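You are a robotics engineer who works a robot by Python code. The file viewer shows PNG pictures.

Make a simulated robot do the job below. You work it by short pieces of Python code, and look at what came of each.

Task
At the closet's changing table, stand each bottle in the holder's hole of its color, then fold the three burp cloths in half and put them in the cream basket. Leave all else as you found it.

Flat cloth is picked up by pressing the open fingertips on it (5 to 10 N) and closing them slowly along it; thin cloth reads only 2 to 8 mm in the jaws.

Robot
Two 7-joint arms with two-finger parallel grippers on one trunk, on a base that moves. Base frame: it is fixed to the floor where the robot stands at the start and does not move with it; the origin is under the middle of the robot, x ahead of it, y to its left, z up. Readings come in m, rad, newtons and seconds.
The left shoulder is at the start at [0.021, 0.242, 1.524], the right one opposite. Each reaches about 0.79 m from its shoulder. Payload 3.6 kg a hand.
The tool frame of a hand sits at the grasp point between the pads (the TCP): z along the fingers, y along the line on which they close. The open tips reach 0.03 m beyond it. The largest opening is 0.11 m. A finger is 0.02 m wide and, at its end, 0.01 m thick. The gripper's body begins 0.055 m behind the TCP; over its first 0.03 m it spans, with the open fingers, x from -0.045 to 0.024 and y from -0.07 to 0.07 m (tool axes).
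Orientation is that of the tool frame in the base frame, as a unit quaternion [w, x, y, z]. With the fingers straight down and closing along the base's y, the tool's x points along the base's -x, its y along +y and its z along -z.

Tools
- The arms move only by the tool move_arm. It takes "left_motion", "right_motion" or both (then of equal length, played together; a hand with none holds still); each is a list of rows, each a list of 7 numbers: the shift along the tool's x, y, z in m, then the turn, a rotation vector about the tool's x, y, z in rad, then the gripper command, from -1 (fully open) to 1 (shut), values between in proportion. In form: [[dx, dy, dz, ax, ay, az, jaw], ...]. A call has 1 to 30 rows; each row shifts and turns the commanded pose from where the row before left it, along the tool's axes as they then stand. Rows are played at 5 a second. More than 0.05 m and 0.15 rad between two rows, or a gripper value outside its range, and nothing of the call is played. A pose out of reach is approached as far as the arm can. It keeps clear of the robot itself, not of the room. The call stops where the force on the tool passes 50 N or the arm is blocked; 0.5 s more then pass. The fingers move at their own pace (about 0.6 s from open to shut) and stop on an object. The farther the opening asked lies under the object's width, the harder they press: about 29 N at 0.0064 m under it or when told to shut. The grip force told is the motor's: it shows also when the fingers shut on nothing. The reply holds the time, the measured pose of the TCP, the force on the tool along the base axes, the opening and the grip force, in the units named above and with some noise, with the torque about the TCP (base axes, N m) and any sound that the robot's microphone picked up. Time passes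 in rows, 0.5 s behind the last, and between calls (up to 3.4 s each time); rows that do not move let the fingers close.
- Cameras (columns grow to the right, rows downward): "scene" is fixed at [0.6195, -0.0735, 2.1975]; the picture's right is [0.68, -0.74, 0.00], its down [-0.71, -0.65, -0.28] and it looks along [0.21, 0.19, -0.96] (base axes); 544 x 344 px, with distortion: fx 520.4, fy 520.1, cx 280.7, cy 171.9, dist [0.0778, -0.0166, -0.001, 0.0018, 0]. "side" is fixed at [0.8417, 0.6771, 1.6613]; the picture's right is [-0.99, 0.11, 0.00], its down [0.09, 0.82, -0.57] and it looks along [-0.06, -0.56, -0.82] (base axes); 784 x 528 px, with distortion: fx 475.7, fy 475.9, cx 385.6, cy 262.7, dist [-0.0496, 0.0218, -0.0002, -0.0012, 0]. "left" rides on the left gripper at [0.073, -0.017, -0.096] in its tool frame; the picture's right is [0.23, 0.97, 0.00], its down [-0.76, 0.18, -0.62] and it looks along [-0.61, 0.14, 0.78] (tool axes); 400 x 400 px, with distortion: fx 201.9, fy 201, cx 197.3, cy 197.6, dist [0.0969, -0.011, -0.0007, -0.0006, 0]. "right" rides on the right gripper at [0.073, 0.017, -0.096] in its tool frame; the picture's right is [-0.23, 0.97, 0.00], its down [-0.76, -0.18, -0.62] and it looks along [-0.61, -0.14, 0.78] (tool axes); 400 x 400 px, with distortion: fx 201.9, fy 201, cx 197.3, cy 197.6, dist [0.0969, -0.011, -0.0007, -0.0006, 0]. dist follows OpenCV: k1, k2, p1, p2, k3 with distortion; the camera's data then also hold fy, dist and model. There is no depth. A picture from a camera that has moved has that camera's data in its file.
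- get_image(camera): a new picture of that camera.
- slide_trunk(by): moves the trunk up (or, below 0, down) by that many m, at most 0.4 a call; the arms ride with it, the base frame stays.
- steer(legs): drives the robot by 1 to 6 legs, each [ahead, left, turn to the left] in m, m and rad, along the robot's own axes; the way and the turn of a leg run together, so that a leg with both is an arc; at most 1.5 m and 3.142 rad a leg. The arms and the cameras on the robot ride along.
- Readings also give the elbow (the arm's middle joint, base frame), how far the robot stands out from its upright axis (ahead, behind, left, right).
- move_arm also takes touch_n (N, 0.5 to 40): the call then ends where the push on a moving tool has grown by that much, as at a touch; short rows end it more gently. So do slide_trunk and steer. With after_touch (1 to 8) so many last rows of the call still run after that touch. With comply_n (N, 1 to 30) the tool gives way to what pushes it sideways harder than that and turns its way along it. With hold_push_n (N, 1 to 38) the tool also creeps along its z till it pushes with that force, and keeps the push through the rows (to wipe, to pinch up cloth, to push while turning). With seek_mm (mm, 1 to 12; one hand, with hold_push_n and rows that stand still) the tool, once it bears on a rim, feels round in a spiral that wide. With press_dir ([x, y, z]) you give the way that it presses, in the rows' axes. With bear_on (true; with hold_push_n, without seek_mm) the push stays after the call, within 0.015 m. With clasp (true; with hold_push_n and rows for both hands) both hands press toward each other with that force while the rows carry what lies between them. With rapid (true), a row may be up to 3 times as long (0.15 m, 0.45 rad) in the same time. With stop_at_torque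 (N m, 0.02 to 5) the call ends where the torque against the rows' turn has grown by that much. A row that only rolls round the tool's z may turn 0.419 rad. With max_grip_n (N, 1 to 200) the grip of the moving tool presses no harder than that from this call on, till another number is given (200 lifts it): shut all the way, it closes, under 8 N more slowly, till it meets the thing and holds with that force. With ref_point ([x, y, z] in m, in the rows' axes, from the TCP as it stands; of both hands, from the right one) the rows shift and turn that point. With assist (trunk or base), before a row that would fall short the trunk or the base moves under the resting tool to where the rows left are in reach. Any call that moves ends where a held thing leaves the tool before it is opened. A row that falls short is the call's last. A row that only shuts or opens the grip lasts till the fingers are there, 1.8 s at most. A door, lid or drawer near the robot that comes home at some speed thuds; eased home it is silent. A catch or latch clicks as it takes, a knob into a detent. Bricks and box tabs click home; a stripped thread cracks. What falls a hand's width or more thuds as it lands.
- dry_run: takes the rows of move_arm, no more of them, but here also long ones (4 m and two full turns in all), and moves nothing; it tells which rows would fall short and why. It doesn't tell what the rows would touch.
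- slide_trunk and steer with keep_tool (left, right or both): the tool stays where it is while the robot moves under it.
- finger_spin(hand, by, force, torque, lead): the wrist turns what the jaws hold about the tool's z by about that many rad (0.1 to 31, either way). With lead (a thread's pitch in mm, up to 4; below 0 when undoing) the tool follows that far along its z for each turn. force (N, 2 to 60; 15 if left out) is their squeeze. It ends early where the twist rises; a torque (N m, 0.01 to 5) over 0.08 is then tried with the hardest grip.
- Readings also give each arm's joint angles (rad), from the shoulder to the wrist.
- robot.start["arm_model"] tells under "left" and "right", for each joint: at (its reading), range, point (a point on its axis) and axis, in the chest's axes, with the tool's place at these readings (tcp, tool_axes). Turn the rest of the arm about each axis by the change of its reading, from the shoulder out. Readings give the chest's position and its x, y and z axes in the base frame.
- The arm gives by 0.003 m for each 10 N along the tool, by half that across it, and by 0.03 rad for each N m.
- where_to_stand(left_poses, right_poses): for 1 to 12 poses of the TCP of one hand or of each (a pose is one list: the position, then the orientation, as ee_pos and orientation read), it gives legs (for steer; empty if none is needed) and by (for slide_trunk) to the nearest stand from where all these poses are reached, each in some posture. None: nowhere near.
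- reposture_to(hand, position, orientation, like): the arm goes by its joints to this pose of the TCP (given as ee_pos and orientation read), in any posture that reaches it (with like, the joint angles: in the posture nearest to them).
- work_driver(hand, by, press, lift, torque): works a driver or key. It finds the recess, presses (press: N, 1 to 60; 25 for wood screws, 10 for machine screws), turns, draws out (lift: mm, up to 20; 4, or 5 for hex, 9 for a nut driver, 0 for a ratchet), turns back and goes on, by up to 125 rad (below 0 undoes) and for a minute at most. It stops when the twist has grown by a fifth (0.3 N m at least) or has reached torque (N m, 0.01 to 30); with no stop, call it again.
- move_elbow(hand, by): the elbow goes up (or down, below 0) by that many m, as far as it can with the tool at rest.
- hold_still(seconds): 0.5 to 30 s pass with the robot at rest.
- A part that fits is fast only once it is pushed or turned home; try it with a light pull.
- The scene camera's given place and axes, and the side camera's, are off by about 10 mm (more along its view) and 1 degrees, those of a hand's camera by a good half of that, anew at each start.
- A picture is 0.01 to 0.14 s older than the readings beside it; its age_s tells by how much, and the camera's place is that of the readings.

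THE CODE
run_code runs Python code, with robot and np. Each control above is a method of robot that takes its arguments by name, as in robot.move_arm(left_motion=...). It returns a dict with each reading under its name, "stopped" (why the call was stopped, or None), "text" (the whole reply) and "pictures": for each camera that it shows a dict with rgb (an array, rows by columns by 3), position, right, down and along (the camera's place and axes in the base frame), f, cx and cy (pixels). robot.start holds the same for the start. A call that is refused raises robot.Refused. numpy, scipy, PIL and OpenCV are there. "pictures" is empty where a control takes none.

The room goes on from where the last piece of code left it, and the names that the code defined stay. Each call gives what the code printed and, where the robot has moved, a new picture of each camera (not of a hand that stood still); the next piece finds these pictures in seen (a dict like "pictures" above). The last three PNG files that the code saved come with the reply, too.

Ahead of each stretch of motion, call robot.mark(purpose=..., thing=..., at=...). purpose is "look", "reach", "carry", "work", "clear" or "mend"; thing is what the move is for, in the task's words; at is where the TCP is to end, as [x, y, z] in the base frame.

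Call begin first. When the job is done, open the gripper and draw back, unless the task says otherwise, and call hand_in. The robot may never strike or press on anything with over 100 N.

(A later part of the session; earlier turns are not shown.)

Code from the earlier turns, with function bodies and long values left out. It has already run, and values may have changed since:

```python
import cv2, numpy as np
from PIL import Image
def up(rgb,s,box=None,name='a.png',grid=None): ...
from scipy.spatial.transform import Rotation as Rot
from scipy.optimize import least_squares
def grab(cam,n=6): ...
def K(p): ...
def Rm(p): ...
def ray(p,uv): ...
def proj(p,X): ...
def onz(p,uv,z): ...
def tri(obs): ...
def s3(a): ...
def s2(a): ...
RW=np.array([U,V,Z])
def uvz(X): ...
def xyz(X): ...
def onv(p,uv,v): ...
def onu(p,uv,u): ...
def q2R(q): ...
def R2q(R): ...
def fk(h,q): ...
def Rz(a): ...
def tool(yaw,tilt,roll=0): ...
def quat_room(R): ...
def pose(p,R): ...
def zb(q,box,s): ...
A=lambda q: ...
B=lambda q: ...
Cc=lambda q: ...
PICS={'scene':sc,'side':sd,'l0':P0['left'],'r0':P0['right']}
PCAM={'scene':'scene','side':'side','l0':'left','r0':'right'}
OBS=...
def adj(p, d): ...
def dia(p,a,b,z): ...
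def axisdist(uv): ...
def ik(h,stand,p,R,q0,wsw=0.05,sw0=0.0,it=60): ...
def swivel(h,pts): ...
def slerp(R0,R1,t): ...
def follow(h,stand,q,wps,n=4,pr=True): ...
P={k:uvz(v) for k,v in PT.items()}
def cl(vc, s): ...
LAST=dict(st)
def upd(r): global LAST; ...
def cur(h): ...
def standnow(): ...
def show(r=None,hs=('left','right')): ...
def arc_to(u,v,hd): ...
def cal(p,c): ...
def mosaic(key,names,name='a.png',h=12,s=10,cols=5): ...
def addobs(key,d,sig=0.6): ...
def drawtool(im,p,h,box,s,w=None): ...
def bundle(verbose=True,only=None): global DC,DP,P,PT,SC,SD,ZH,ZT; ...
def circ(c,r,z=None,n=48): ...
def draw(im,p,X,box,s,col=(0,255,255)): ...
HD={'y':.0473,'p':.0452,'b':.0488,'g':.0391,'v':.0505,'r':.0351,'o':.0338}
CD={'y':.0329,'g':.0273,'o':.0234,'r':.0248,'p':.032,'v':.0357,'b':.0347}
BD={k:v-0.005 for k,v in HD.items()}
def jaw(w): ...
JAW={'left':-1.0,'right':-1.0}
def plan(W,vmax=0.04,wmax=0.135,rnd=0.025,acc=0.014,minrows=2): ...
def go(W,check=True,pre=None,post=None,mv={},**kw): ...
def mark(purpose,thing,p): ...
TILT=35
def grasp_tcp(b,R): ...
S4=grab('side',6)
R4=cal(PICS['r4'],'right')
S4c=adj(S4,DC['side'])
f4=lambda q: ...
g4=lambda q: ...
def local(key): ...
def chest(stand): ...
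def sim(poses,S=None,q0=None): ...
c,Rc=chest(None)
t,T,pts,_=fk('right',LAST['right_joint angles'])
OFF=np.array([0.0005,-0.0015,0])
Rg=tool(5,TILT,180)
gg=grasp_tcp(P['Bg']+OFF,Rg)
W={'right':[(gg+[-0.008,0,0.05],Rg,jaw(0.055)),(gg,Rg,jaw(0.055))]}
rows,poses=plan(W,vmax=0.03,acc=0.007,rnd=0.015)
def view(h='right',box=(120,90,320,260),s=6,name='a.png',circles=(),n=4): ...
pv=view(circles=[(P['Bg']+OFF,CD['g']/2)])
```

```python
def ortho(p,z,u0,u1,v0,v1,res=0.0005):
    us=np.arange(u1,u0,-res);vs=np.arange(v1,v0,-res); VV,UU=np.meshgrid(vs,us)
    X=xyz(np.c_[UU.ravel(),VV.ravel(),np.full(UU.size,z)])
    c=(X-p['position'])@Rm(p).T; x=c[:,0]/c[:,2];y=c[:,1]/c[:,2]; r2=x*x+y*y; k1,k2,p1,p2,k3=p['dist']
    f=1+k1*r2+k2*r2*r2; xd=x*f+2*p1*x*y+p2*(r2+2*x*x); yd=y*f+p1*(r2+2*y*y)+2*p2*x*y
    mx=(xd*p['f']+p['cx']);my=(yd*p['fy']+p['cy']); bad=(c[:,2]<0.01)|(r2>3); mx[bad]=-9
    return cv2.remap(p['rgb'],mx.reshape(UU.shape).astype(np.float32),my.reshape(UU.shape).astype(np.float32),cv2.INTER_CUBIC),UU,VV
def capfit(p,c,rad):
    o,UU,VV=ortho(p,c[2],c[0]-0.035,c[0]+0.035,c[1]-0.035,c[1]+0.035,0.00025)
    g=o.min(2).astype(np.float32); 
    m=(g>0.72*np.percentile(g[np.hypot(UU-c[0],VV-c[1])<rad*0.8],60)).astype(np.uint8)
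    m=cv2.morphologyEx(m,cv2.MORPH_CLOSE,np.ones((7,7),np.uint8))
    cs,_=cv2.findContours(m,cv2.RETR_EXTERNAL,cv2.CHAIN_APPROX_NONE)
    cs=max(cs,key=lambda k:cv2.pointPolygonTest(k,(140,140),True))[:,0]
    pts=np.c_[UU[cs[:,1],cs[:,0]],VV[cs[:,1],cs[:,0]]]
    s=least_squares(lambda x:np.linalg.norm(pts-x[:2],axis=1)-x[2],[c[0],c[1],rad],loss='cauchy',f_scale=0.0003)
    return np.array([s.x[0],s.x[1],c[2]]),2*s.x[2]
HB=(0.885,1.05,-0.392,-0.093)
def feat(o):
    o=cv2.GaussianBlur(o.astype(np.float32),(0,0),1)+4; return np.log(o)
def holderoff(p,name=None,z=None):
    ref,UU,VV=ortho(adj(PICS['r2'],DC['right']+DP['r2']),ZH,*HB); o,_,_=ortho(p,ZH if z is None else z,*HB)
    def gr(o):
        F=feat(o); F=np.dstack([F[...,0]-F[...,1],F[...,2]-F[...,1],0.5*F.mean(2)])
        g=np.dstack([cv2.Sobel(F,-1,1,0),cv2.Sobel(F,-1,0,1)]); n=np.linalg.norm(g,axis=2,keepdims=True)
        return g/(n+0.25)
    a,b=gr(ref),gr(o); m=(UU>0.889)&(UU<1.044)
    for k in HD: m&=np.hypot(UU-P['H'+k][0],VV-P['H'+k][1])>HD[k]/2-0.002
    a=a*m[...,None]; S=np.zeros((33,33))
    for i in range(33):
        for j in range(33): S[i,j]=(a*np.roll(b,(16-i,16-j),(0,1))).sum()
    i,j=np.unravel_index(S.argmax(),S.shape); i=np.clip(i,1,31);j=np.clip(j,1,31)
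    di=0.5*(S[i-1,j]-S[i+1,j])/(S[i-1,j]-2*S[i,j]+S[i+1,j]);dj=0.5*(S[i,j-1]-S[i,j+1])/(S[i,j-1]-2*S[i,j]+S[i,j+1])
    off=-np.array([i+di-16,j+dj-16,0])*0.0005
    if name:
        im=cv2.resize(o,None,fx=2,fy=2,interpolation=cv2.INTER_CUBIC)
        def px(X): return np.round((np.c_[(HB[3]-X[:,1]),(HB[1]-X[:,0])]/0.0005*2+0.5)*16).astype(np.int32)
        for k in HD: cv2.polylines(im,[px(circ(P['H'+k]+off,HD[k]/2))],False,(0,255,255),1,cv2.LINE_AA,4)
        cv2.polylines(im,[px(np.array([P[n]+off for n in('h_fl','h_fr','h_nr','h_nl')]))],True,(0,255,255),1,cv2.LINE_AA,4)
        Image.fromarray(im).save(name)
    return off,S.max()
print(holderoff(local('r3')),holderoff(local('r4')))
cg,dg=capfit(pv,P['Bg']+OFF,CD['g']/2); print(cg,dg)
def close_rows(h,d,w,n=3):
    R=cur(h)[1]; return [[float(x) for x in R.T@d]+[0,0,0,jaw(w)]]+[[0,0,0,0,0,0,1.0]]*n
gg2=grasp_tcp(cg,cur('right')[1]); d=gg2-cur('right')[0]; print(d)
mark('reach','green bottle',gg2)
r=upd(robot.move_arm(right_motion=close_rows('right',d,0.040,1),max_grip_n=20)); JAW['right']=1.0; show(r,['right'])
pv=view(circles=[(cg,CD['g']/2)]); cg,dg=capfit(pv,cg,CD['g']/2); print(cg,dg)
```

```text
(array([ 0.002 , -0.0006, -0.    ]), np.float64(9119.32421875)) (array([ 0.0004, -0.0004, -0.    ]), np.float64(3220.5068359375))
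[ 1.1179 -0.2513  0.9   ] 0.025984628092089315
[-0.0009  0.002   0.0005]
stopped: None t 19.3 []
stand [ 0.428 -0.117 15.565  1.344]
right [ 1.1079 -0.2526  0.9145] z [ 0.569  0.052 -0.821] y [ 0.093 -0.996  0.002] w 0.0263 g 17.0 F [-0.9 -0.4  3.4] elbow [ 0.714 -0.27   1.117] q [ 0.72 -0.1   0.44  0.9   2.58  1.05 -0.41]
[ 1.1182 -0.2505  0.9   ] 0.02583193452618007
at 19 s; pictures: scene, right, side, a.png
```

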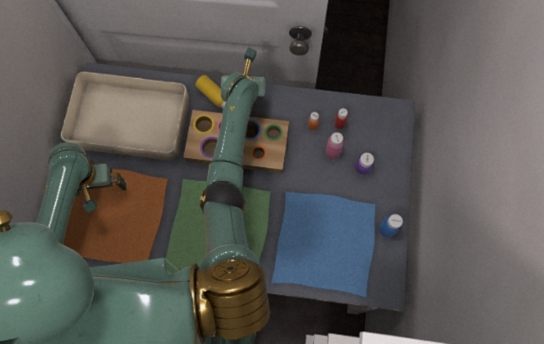

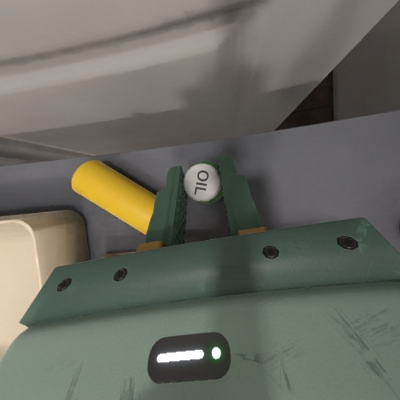

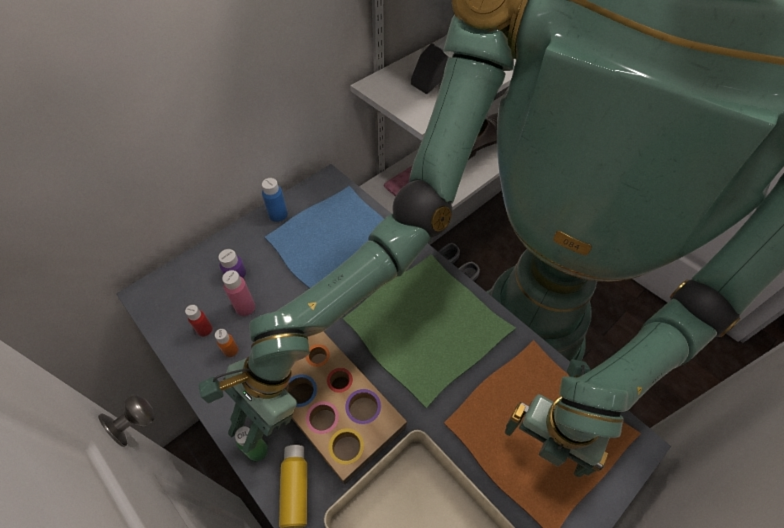

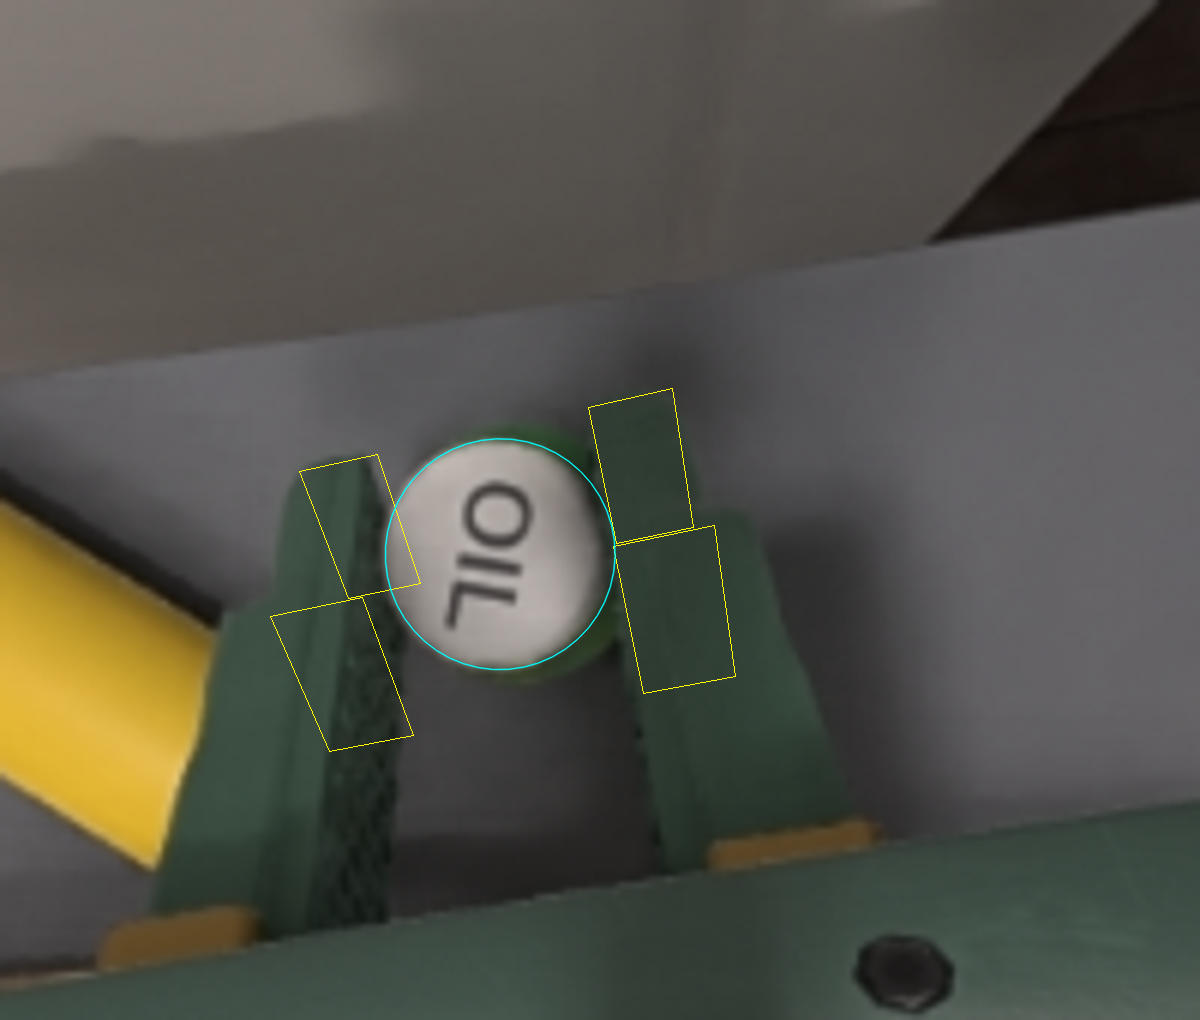

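```python
HT={k:P['B'+k][2]-ZT for k in HD}; print(HT)
def inhand(c,k):
    global HELD
    p,R=cur('right'); HELD=dict(k=k,cap=R.T@(c-p),ax=R.T@np.array([0,0,-1.]))
def tcp_for(base,R): return np.array(base)-R@(HELD['cap']+HELD['ax']*HT[HELD['k']])
def upright(R):
    a=R@HELD['ax']; v=np.cross(a,[0,0,-1.]); return Rot.from_rotvec(v/max(np.linalg.norm(v),1e-9)*np.arcsin(np.linalg.norm(v))).as_matrix()@R
inhand(np.array([1.1180,-0.2511,0.900]),'g')
p0,R0=cur('right'); Rh=upright(tool(5,TILT,180)); hv=tcp_for(P['Hg']+[0.0005,-0.0005,0.009],Rh)
W={'right':[(p0+[0,0,0.062],None),([hv[0],hv[1],p0[2]+0.062],Rh),(hv,Rh)]}
mark('carry','green bottle',tcp_for(P['Hg']+[0,0,-0.03],Rh))
r=go(W,vmax=0.035,acc=0.008,rnd=0.015)
def check(name='a.png'):
    k=HELD['k'];p,R=cur('right'); c=p+R@HELD['cap']; base=c+R@HELD['ax']*HT[k]
    pv=cal(grab('right',6),'right'); off,sc_=holderoff(pv,'b.png'); c2,d2=capfit(pv,c,CD[k]/2)
    print('holder off',off,round(sc_),'cap seen-held',(c2-c).round(4),round(d2,4),'base',base,'hole-base',(P['H'+k]+off-base).round(4))
    box=(100,90,340,270);s=5; im=np.array(up(pv['rgb'],s,box=box,name=name))
    draw(im,pv,circ(xyz(c),CD[k]/2),box,s);draw(im,pv,circ(xyz(c-[0,0,0.026]),BD[k]/2),box,s,(255,0,255));draw(im,pv,circ(xyz(P['H'+k]+off),HD[k]/2+0.006),box,s,(255,255,0))
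    Image.fromarray(im).save(name)
    ps=adj(grab('side',6),DC['side']); q=proj(ps,PT['H'+k])[0]; box=(int(q[0])-55,int(q[1])-60,int(q[0])+45,int(q[1])+30);s=9
    im=np.array(up(ps['rgb'],s,box=box,name='c.png'))
    draw(im,ps,circ(xyz(base-off),BD[k]/2),box,s,(255,0,255));draw(im,ps,circ(xyz(c-off),CD[k]/2),box,s);draw(im,ps,circ(PT['H'+k],HD[k]/2),box,s,(255,255,0))
    Image.fromarray(im).save('c.png')
    return off,base,c2-c
off,base,dc=check()
```

```text
{'y': np.float64(0.12171257427851723), 'p': np.float64(0.1167323084596752), 'b': np.float64(0.10712407044484773), 'g': np.float64(0.10110722967031849), 'v': np.float64(0.0667323922551577), 'r': np.float64(0.08196099598077289), 'o': np.float64(0.07208618672616451)}
stopped: None t 21.8 []
stand [ 0.428 -0.117 15.565  1.344]
right [ 0.9899 -0.3432  0.9581] z [ 0.57   0.044 -0.821] y [ 0.085 -0.996  0.006] w 0.0263 g 17.2 F [ 0.3  0.2 -0.8] elbow [ 0.605 -0.299  1.048] q [ 0.3  -0.1   0.44  1.72  2.64  1.57 -0.75]
 err [-0.0008  0.0014 -0.002 ] [-0.004 -0.    -0.002]
holder off [ 0.0003 -0.0008 -0.    ] 12899 cap seen-held [0.0002 0.0003 0.    ] 0.0259 base [ 1.0001 -0.3422  0.8425] hole-base [ 0.0006 -0.0012 -0.007 ]
at 22 s; pictures: scene, right, side, b.png, a.png, c.png
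```

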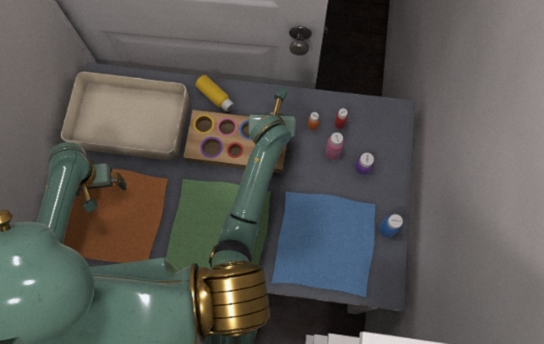

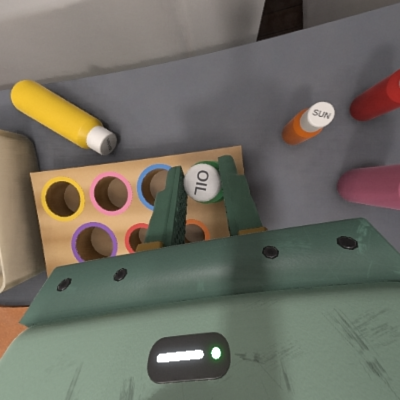

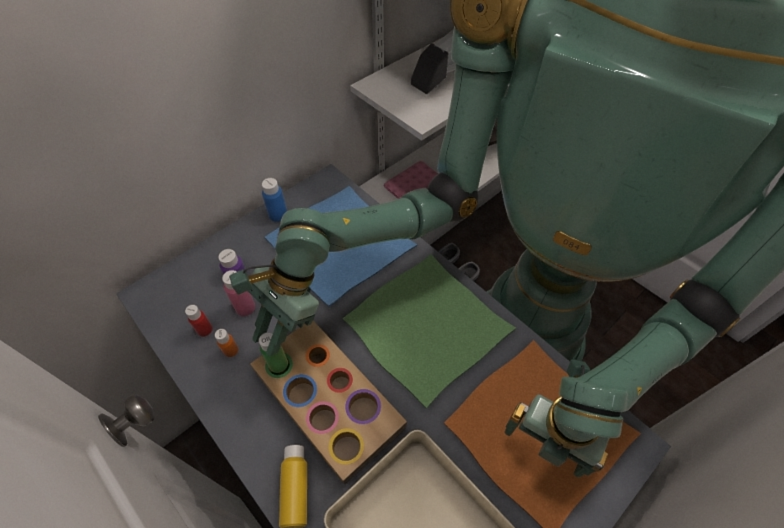

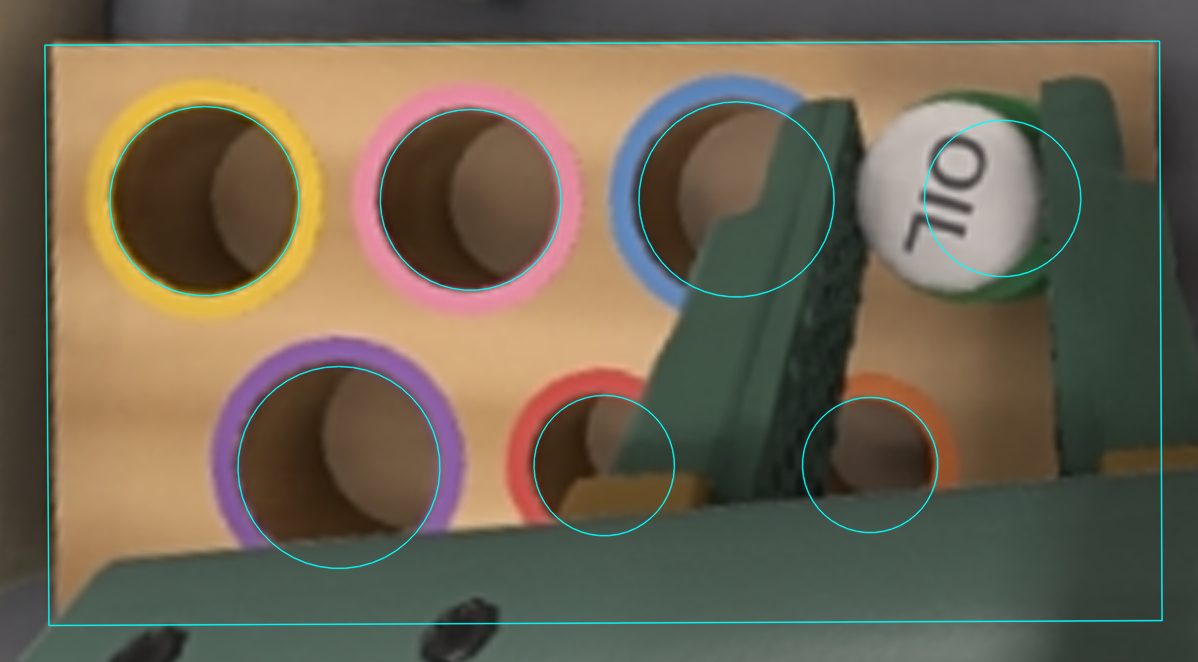

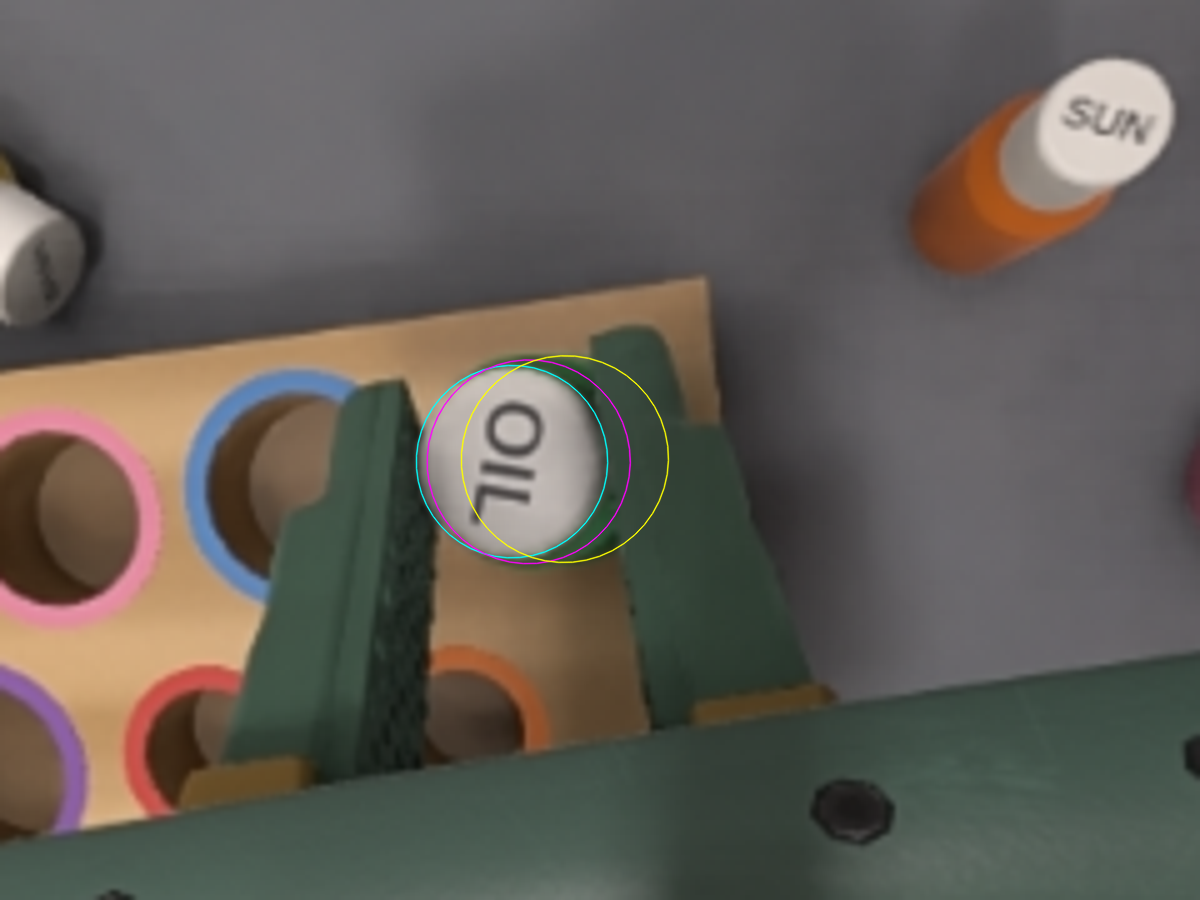

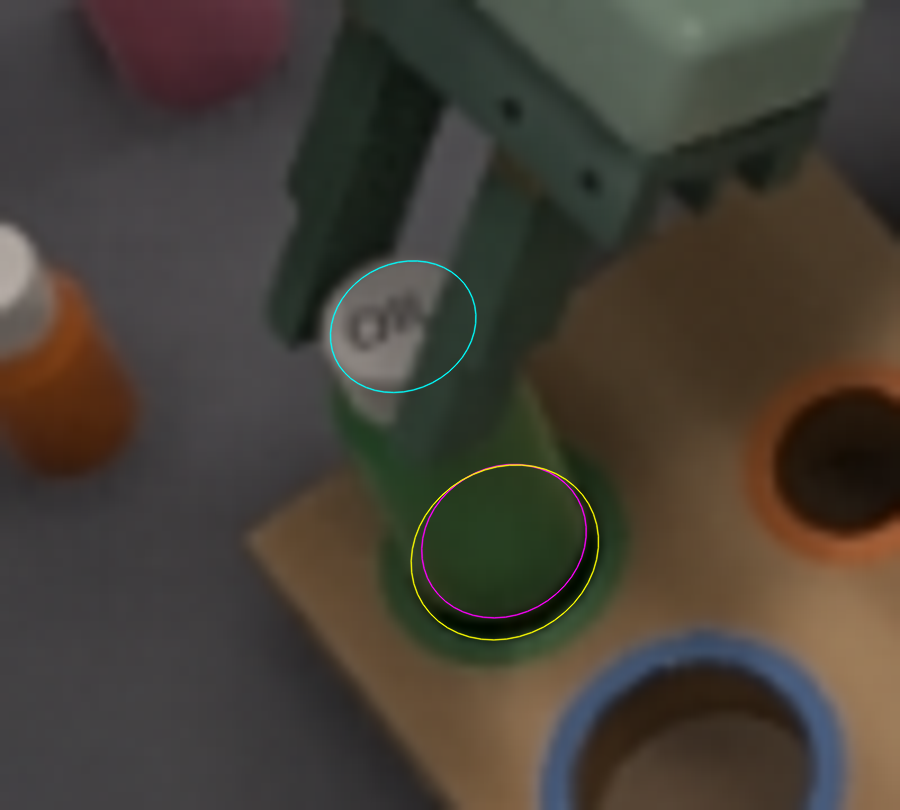

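```python
def insert(corr,extra=0.004,touch=3.0):
    k=HELD['k'];p,R=cur('right'); base=p+R@(HELD['cap']+HELD['ax']*HT[k])
    dz=base[2]-(ZH-0.030)+extra; n=int(np.ceil(dz/0.005))
    rows=[[float(x) for x in R.T@np.array([corr[0],corr[1],0])]+[0,0,0,1.0]]+[[float(x) for x in R.T@np.array([0,0,-dz/n])]+[0,0,0,1.0]]*n
    r=upd(robot.move_arm(right_motion=rows,touch_n=touch)); show(r,['right'])
    p,R=cur('right'); base=p+R@(HELD['cap']+HELD['ax']*HT[k]); print('base',base,'depth',ZH-base[2]); return ZH-base[2]
dep=insert([0.0009,-0.0012])
```

```text
stopped: stopped in row 10 (right hand): the force on the tool changed by as much as was asked; the commanded pose now lies on the row's line, as far along as the tool got t 24.3 []
stand [ 0.428 -0.117 15.565  1.344]
right [ 0.9911 -0.3457  0.9259] z [ 0.569  0.052 -0.821] y [ 0.086 -0.996 -0.003] w 0.0263 g 17.5 F [ 0.1 -0.1 -0.4] elbow [ 0.602 -0.297  1.047] q [ 0.29 -0.12  0.48  1.63  2.7   1.44 -0.74]
base [ 1.0011 -0.3436  0.8103] depth 0.025169416711043002
at 24 s; pictures: scene, right, side
```

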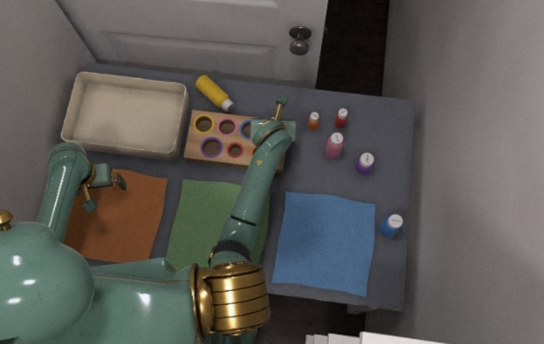

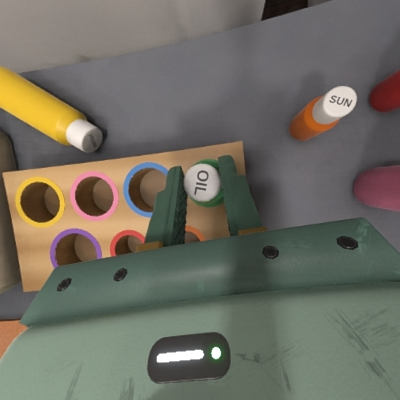

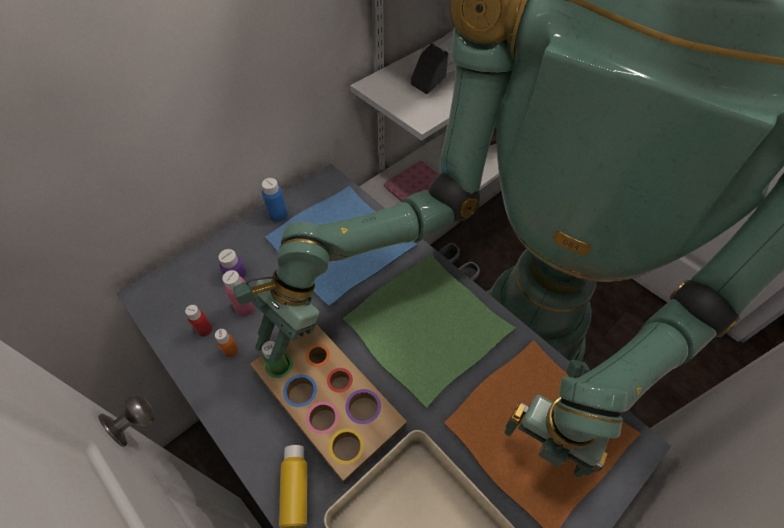

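```python
# yellow bottle pose from silhouettes
pv=cal(grab('right',6),'right'); ps=adj(grab('side',6),DC['side']); R4=cal(PICS['r4'],'right')
RY=0.0215
def cyl(cap,d,segs=((0,.0165),(0.02,.0165),(0.026,RY),(0.12,RY))):
    d=np.array(d,float);d/=np.linalg.norm(d); a=np.cross(d,[0.3,0.2,1]);a/=np.linalg.norm(a);b=np.cross(d,a);t=np.linspace(0,2*np.pi,40)
    return [np.array(cap)+s*d+r_*(np.outer(np.cos(t),a)+np.outer(np.sin(t),b)) for s,r_ in segs]
def showcyl(p,cap,d,name,s=6,m=25,segs=None):
    cs=cyl(cap,d) if segs is None else cyl(cap,d,segs); q=proj(p,xyz(np.vstack(cs))); box=(int(q[:,0].min())-m,int(q[:,1].min())-m,int(q[:,0].max())+m,int(q[:,1].max())+m)
    im=np.array(up(p['rgb'],s,box=box,name=name))
    for c in cs: draw(im,p,xyz(c),box,s)
    Image.fromarray(im).save(name)
ycap=np.array([1.0675,-0.2065,ZT+RY]); ypsi=np.radians(51.5); yd=np.array([np.cos(ypsi),np.sin(ypsi),0])
showcyl(pv,ycap,yd,'a.png');showcyl(ps,ycap,yd,'b.png');showcyl(R4,ycap,yd,'c.png')
for zc in (1.29,1.27):
  for sg in (90,-90):
    c=uvz(LAST['chest position']); S=(c[0]+0.005,c[1]+0.001,15.565,zc)
    Rl=tool(51.5,35,180); gy=ycap+0.042*yd-Rl@np.array([0,0,0.018])
    w=[('pre',gy+[-0.01,-0.01,0.08],Rl),('grasp',gy,Rl),('lift',gy+[-0.02,0,0.10],Rl),('half',[1.03,-0.16,0.98],tool(35,45,sg)),('hover',[0.985,-0.147,0.94],tool(20,55,0)),('in',[0.985,-0.147,0.895],tool(20,55,0))]
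    print(zc,sg); follow('right',S,np.array(LAST['right_joint angles']),w,n=6)
```

```text
1.29 90
pre      e=0.0000 0.000 sw=  -21 d=0.543 elbow [ 0.72  -0.269  1.063] q [ 0.73 -0.09  0.43  1.09  2.83  1.6  -1.46]
grasp    e=0.0001 0.001 sw=  -38 d=0.590 elbow [ 0.748 -0.27   1.091] q [ 0.87 -0.09  0.71  0.62  2.83  1.17 -1.51]
lift     e=0.0000 0.000 sw=  -17 d=0.527 elbow [ 0.712 -0.271  1.055] q [ 0.69 -0.09  0.34  1.21  2.83  1.69 -1.41]
half     e=0.0000 0.000 sw=  -13 d=0.452 elbow [ 0.649 -0.264  1.016] q [ 0.46 -0.15  0.17  1.64  2.83  1.58 -2.53]
hover    e=0.0000 0.000 sw=   24 d=0.427 elbow [ 0.624 -0.387  0.998] q [ 0.27  0.27 -0.43  1.76  2.78  1.13 -2.97]
in       e=0.0000 0.000 sw=   18 d=0.454 elbow [ 0.605 -0.37   0.99 ] q [ 0.22  0.19 -0.37  1.63  2.79  0.95 -2.97]
1.29 -90
pre      e=0.0000 0.000 sw=  -21 d=0.543 elbow [ 0.72  -0.269  1.063] q [ 0.73 -0.09  0.43  1.09  2.83  1.6  -1.46]
grasp    e=0.0001 0.001 sw=  -38 d=0.590 elbow [ 0.748 -0.27   1.091] q [ 0.87 -0.09  0.71  0.62  2.83  1.17 -1.51]
lift     e=0.0000 0.000 sw=  -17 d=0.527 elbow [ 0.712 -0.271  1.055] q [ 0.69 -0.09  0.34  1.21  2.83  1.69 -1.41]
half     e=0.0000 0.000 sw=  -13 d=0.452 elbow [ 0.649 -0.264  1.016] q [ 0.46 -0.15  0.17  1.64  2.83  1.58  0.61]
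hover    e=0.0000 0.000 sw=   -0 d=0.427 elbow [ 0.58  -0.313  0.984] q [ 0.19 -0.03 -0.14  1.76  2.77  1.1   2.91]
in       e=0.0000 0.000 sw=   -1 d=0.454 elbow [ 0.573 -0.314  0.982] q [ 0.16 -0.03 -0.13  1.63  2.82  0.92  2.97]
1.27 90
pre      e=0.0000 0.000 sw=  -18 d=0.535 elbow [ 0.721 -0.274  1.042] q [ 0.73 -0.08  0.37  1.15  2.83  1.67 -1.44]
grasp    e=0.0001 0.001 sw=  -33 d=0.580 elbow [ 0.739 -0.264  1.063] q [ 0.84 -0.11  0.63  0.75  2.83  1.29 -1.5 ]
lift     e=0.0000 0.000 sw=  -14 d=0.520 elbow [ 0.715 -0.276  1.036] q [ 0.7  -0.07  0.29  1.25  2.83  1.75 -1.39]
half     e=0.0000 0.000 sw=   -8 d=0.445 elbow [ 0.658 -0.276  0.998] q [ 0.48 -0.1   0.11  1.68  2.83  1.64 -2.49]
hover    e=0.0000 0.000 sw=   26 d=0.416 elbow [ 0.634 -0.394  0.983] q [ 0.31  0.3  -0.45  1.82  2.78  1.21 -2.97]
in       e=0.0000 0.000 sw=   21 d=0.441 elbow [ 0.612 -0.378  0.973] q [ 0.25  0.22 -0.4   1.7   2.78  1.03 -2.97]
1.27 -90
pre      e=0.0000 0.000 sw=  -18 d=0.535 elbow [ 0.721 -0.274  1.042] q [ 0.73 -0.08  0.37  1.15  2.83  1.67 -1.44]
grasp    e=0.0001 0.001 sw=  -33 d=0.580 elbow [ 0.739 -0.264  1.063] q [ 0.84 -0.11  0.63  0.75  2.83  1.29 -1.5 ]
lift     e=0.0000 0.000 sw=  -14 d=0.520 elbow [ 0.715 -0.276  1.036] q [ 0.7  -0.07  0.29  1.25  2.83  1.75 -1.39]
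half     e=0.0000 0.000 sw=   -8 d=0.445 elbow [ 0.658 -0.276  0.998] q [ 0.48 -0.1   0.11  1.68  2.83  1.64  0.66]
hover    e=0.0000 0.000 sw=   -0 d=0.416 elbow [ 0.585 -0.311  0.965] q [ 0.21 -0.03 -0.14  1.82  2.75  1.18  2.88]
in       e=0.0000 0.000 sw=   -0 d=0.441 elbow [ 0.576 -0.315  0.963] q [ 0.18 -0.03 -0.14  1.7   2.8   1.    2.95]
at 24 s; pictures: a.png, b.png, c.png
```

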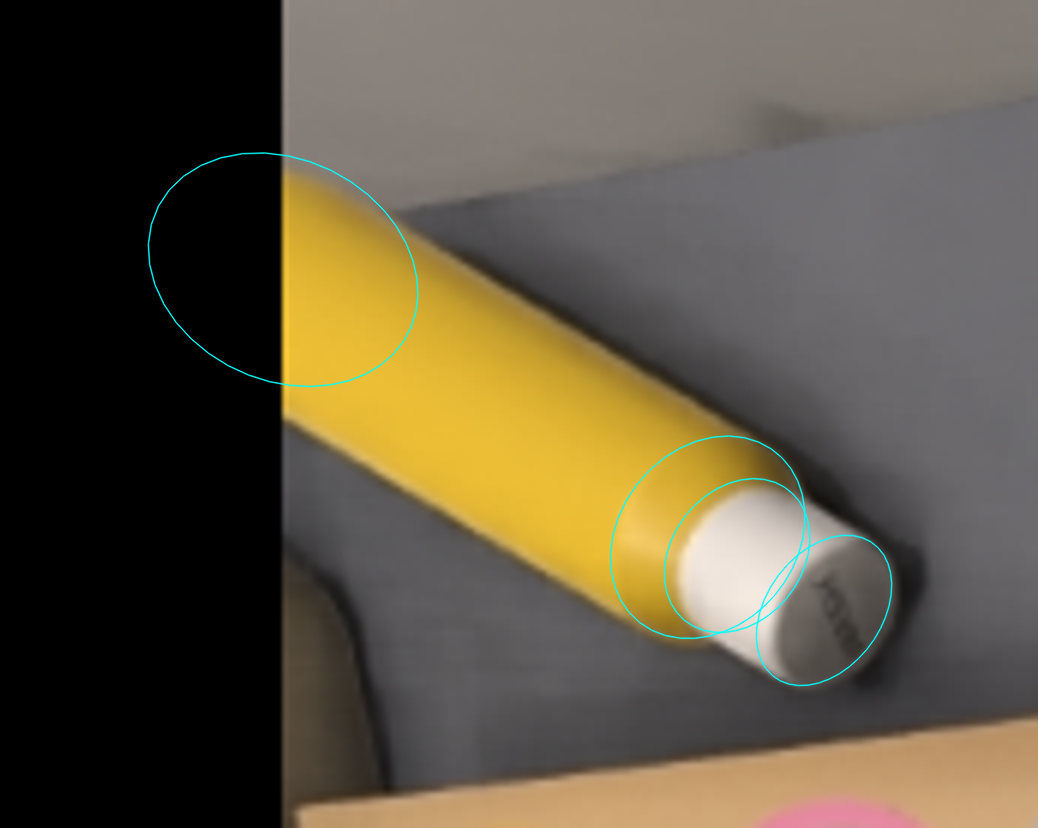

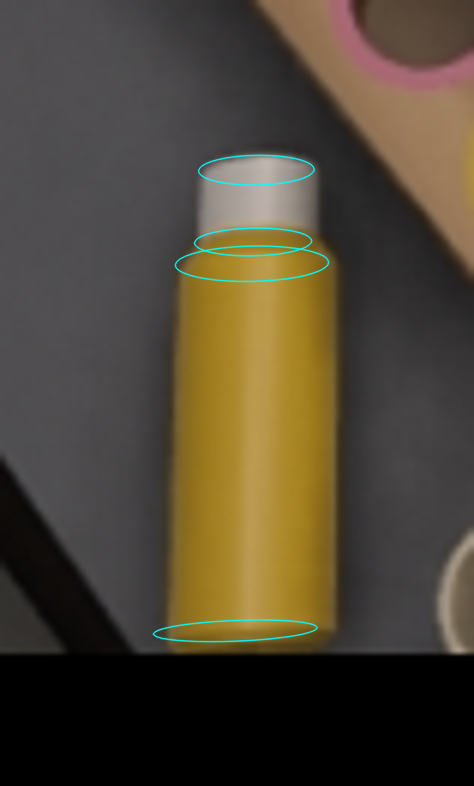

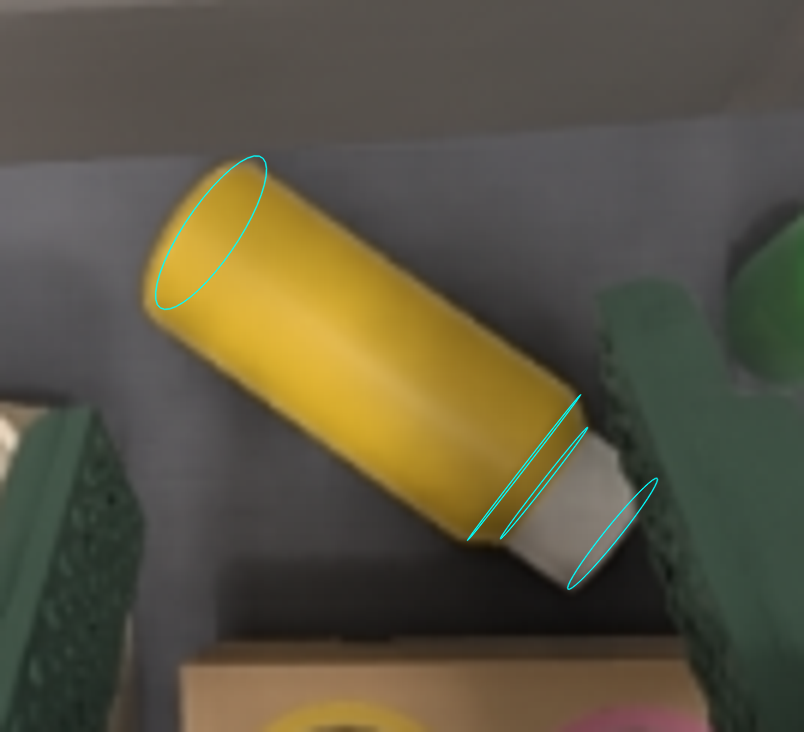

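```python
ycap=np.array([1.0665,-0.2075,ZT+RY]); ypsi=np.radians(53); yd=np.array([np.cos(ypsi),np.sin(ypsi),0])
def release_rows(w): return {'right':[[0,0,0,0,0,0,jaw(w)]]}
p0,R0=cur('right'); Rl=tool(53,35,180); gy=ycap+0.042*yd-Rl@np.array([0,0,0.018]); print(gy)
pre=np.array([1.04,-0.225,1.0])
mark('clear','green bottle',p0+[-0.012,0,0.055])
r=upd(robot.move_arm(right_motion=[[0,0,0,0,0,0,jaw(0.046)]])); JAW['right']=jaw(0.046); show(r,['right'])
W={'right':[(p0+[-0.012,0,0.055],None),(pre,tool(45,35,180),jaw(0.066))]}
r=go(W,vmax=0.04,acc=0.012,rnd=0.02)
mark('mend','yellow bottle',gy)
r=upd(robot.slide_trunk(by=-0.07,keep_tool='both',touch_n=5)); show(r)
```

```text
[ 1.0856 -0.1822  0.8351]
stopped: None t 24.9 []
stand [ 0.428 -0.117 15.565  1.344]
right [ 0.9913 -0.3456  0.9257] z [ 0.569  0.052 -0.821] y [ 0.086 -0.996 -0.003] w 0.0463 g 0.1 F [ 0.2 -0.1  0.3] elbow [ 0.602 -0.297  1.047] q [ 0.29 -0.12  0.48  1.63  2.7   1.44 -0.74]
stopped: None t 27.4 []
stand [ 0.429 -0.118 15.565  1.343]
right [ 1.0399 -0.224   1.    ] z [ 0.407  0.402 -0.821] y [ 0.708 -0.707  0.005] w 0.066 g 0.0 F [0.1 0.2 0.3] elbow [ 0.682 -0.266  1.092] q [ 0.6  -0.14  0.44  1.44  2.7   1.82 -1.46]
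 err [-0.0001  0.001   0.    ] [-0.005 -0.002  0.001]
stopped: None t 29.6 []
stand [ 0.433 -0.116 15.565  1.316]
left [0.767  0.086  0.8987] z [-0.003 -0.004 -1.   ] y [-0.271  0.963 -0.003] w 0.11 g 0.1 F [0.1 0.  0.6] elbow [0.486 0.102 1.018] q [ 0.26 -0.12 -0.32  1.69  0.93 -2.48  1.3 ]
right [ 1.0402 -0.2241  1.0001] z [ 0.407  0.401 -0.821] y [ 0.706 -0.708  0.004] w 0.066 g 0.0 F [0.3 0.2 0.1] elbow [ 0.689 -0.27   1.065] q [ 0.61 -0.12  0.39  1.52  2.66  1.94 -1.46]
at 30 s; pictures: scene, right, side
```

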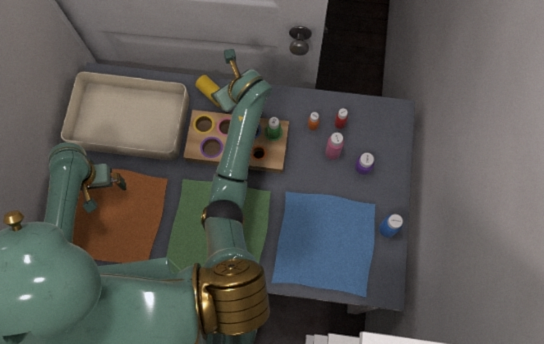

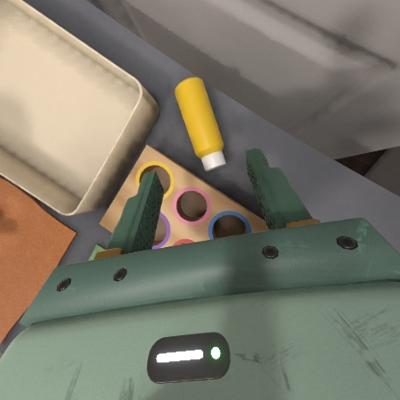

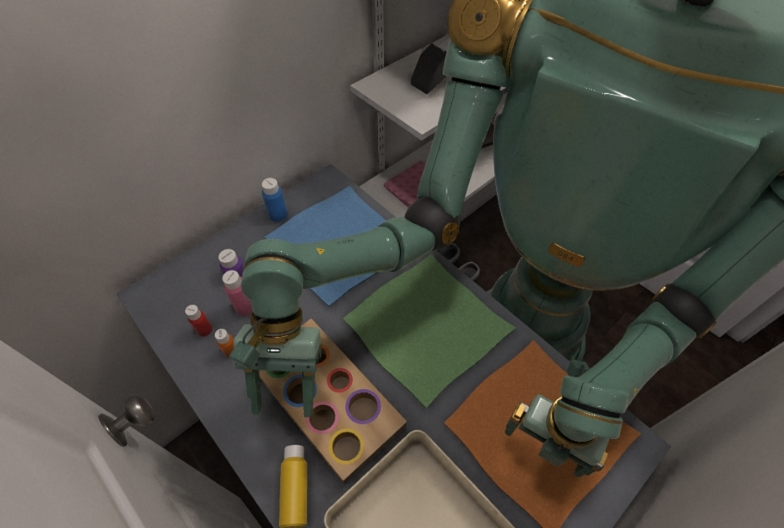

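```python
print(r['text'])
pv=cal(grab('right',6),'right'); off,s_=holderoff(pv); print(off,s_)
showcyl(pv,ycap,yd,'a.png',segs=((0,.0165),(0.02,.0165),(0.026,RY),(0.123,RY)))
W={'right':[(gy+[-0.012,-0.014,0.06],Rl),(gy,Rl)]}
rows,poses=plan(W,vmax=0.03,acc=0.007); sim(poses); print(robot.dry_run(right_motion=rows['right'])['text'])
```

```text
time_s: 29.6
left_ee_pos: [0.5736, 0.5164, 0.8987]
left_orientation: [-0.001, -0.433, 0.901, -0.002]
left_contact_force: [0.1, 0.1, 0.6]
left_moment: [-0.04, 0.01, 0.0]
left_width: 0.11
left_gripper_force: 0.1
left_joint angles: [0.262, -0.117, -0.316, 1.689, 0.929, -2.485, 1.299]
left_elbow: [0.336, 0.366, 1.018]
left hand out of reach, approached as far as the arm can: row 1
right_ee_pos: [0.9762, 0.4233, 1.0001]
right_orientation: [-0.192, 0.728, 0.617, 0.23]
right_contact_force: [0.1, 0.3, 0.1]
right_moment: [-0.03, 0.01, 0.02]
right_width: 0.066
right_gripper_force: 0.0
right_joint angles: [0.613, -0.12, 0.387, 1.518, 2.66, 1.936, -1.456]
right_elbow: [0.7172, 0.1819, 1.0648]
trunk travel left (down, up): [-0.429, 0.334]
robot x, y, heading: [0.4087, 0.1422, 0.893]
stands out: [0.62, 0.29, 0.3, 0.36]
chest position: [0.4199, 0.1577, 1.3159]
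chest axes: [[0.6297, 0.7747, -0.0575], [-0.776, 0.6307, 0.0001], [0.0363, 0.0445, 0.9983]]
[ 0.0008  0.0003 -0.    ] 9800.703125
right 10 rows; max e 0.0010 0.003 sw -43.0 -0.0 d 0.603 elbow min [ 0.691 -0.305  1.058] max [ 0.777 -0.265  1.147] q end [ 1.    0.03  0.86  0.19  2.83  0.89 -1.52]
every row is in reach
at 30 s; pictures: scene, side, a.png
```

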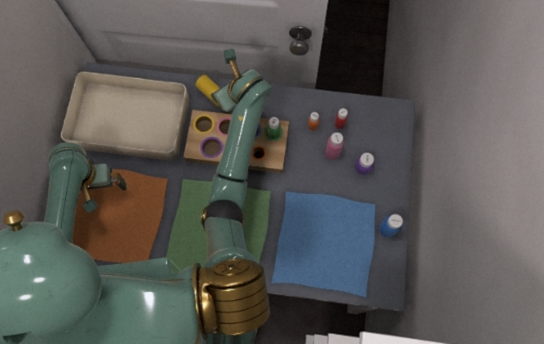

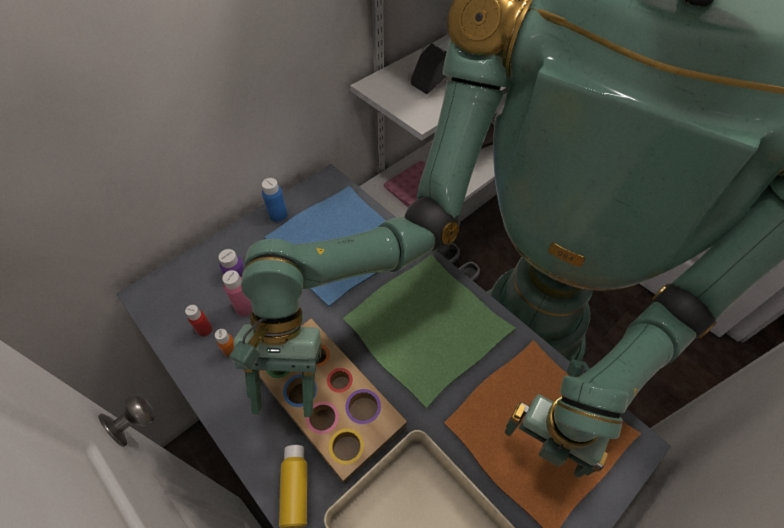

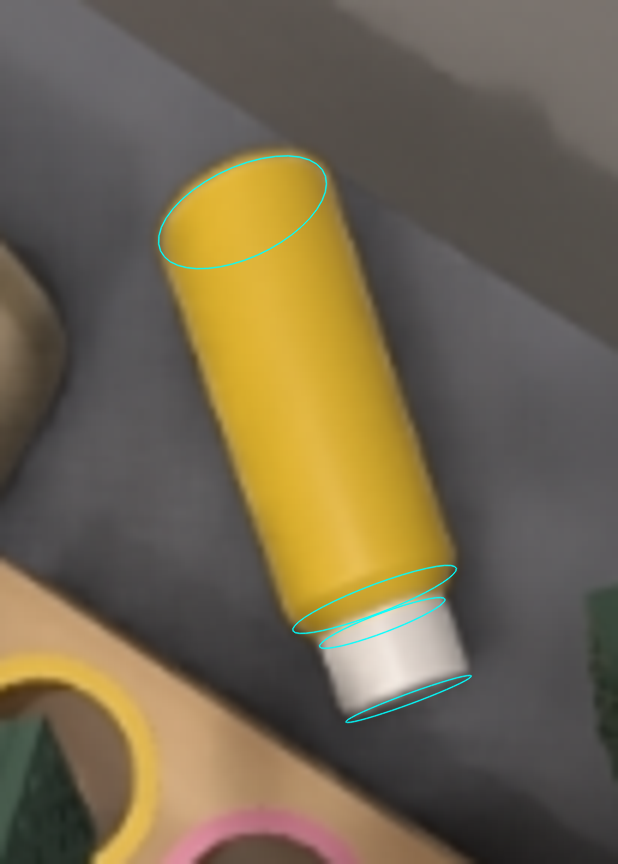

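```python
W={'left':[([0.745,0.125,0.91],tool(0,20,90),jaw(0.06))]}
rows,poses=plan(W); sim(poses)
mark('mend','yellow bottle',gy)
r=go(W)
r=upd(robot.slide_trunk(by=-0.045,keep_tool='both',touch_n=5)); show(r); print([l for l in r['text'].split('\n') if 'reach' in l])
W={'right':[(gy+[-0.012,-0.014,0.06],Rl),(gy,Rl)]}
rows,poses=plan(W,vmax=0.03,acc=0.007); sim(poses)
```

```text
left 16 rows; max e 0.0000 0.000 sw -0.0 0.0 d 0.442 elbow min [0.404 0.108 1.002] max [0.486 0.118 1.018] q end [ 0.01 -0.   -0.25  2.02  0.65 -1.99 -0.94]
stopped: stopped in row 11 (left hand): the arm was blocked (forearm on something outside); the commanded pose is now the measured one t 32.1 ['the left forearm leant on something, up to 15 N']
stand [ 0.433 -0.117 15.565  1.316]
left [0.7543 0.1049 0.9048] z [ 0.191  0.086 -0.978] y [0.647 0.738 0.192] w 0.074 g 0.1 F [-0.6 -0.   0.6] elbow [0.462 0.207 1.023] q [ 0.29  0.26 -0.65  1.88  0.98 -2.21  0.48]
 err [ 0.0093 -0.0201 -0.0052] [-0.145  0.111  0.826]
stopped: None t 35.4 []
stand [ 0.441 -0.114 15.565  1.273]
left [0.7544 0.1058 0.9051] z [ 0.19   0.085 -0.978] y [0.646 0.74  0.19 ] w 0.074 g 0.0 F [-0.4 -0.1  0.6] elbow [0.473 0.19  0.975] q [ 0.3   0.18 -0.56  2.01  1.14 -2.52  0.62]
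right [ 1.0397 -0.2241  1.0004] z [ 0.407  0.401 -0.821] y [ 0.706 -0.708  0.004] w 0.066 g 0.1 F [-0.1 -0.1  0.2] elbow [ 0.706 -0.279  1.024] q [ 0.65 -0.07  0.32  1.63  2.61  2.12 -1.46]
[]
right 10 rows; max e 0.0001 0.001 sw -33.0 -1.0 d 0.575 elbow min [ 0.706 -0.322  1.019] max [ 0.739 -0.26   1.059] q end [ 0.83 -0.12  0.63  0.81  2.83  1.34 -1.55]
at 35 s; pictures: scene, left, side
```

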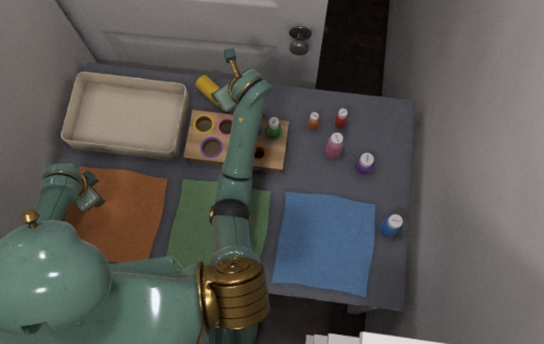

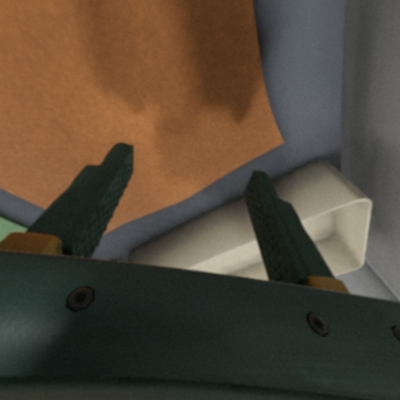

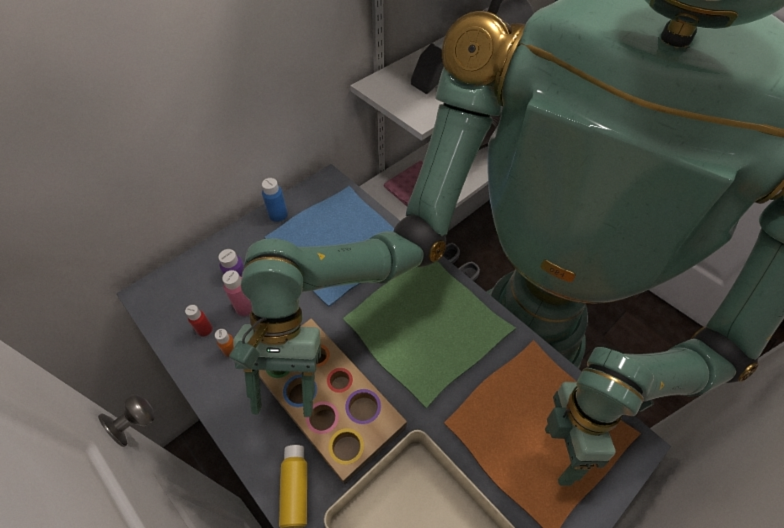

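```python
JAW['left']=jaw(0.074)
ycap=np.array([1.0672,-0.2066,ZT+RY]); gy=ycap+0.042*yd-Rl@np.array([0,0,0.018])
mark('mend','yellow bottle',gy)
W={'right':[(gy+[-0.008,-0.010,0.07],Rl),(gy+[0,0,0.002],Rl)]}
r=go(W,vmax=0.025,acc=0.005,rnd=0.015); show(None,['left'])
pv=cal(grab('right',6),'right')
showcyl(pv,ycap,yd,'a.png',s=5,m=50,segs=((0,.0165),(0.02,.0165),(0.026,RY),(0.123,RY)))
ps=adj(grab('side',6),DC['side']);up(ps['rgb'],6,box=(230,380,380,528),name='b.png')
```

```text
stopped: None t 38.1 []
stand [ 0.442 -0.114 15.565  1.271]
right [ 1.0869 -0.1807  0.8372] z [ 0.343  0.459 -0.819] y [ 0.799 -0.602 -0.003] w 0.066 g 0.1 F [ 0.1 -0.1  0.3] elbow [ 0.742 -0.245  1.066] q [ 0.88 -0.18  0.81  0.82  2.68  1.36 -1.64]
 err [0.0006 0.0006 0.0001] [0.002 0.003 0.   ]
stand [ 0.442 -0.114 15.565  1.271]
left [0.7546 0.1057 0.905 ] z [ 0.19   0.085 -0.978] y [0.646 0.74  0.19 ] w 0.074 g 0.0 F [-0.4  0.   0.5] elbow [0.473 0.188 0.972] q [ 0.3   0.18 -0.56  2.02  1.15 -2.53  0.63]
at 38 s; pictures: scene, right, side, a.png, b.png
```

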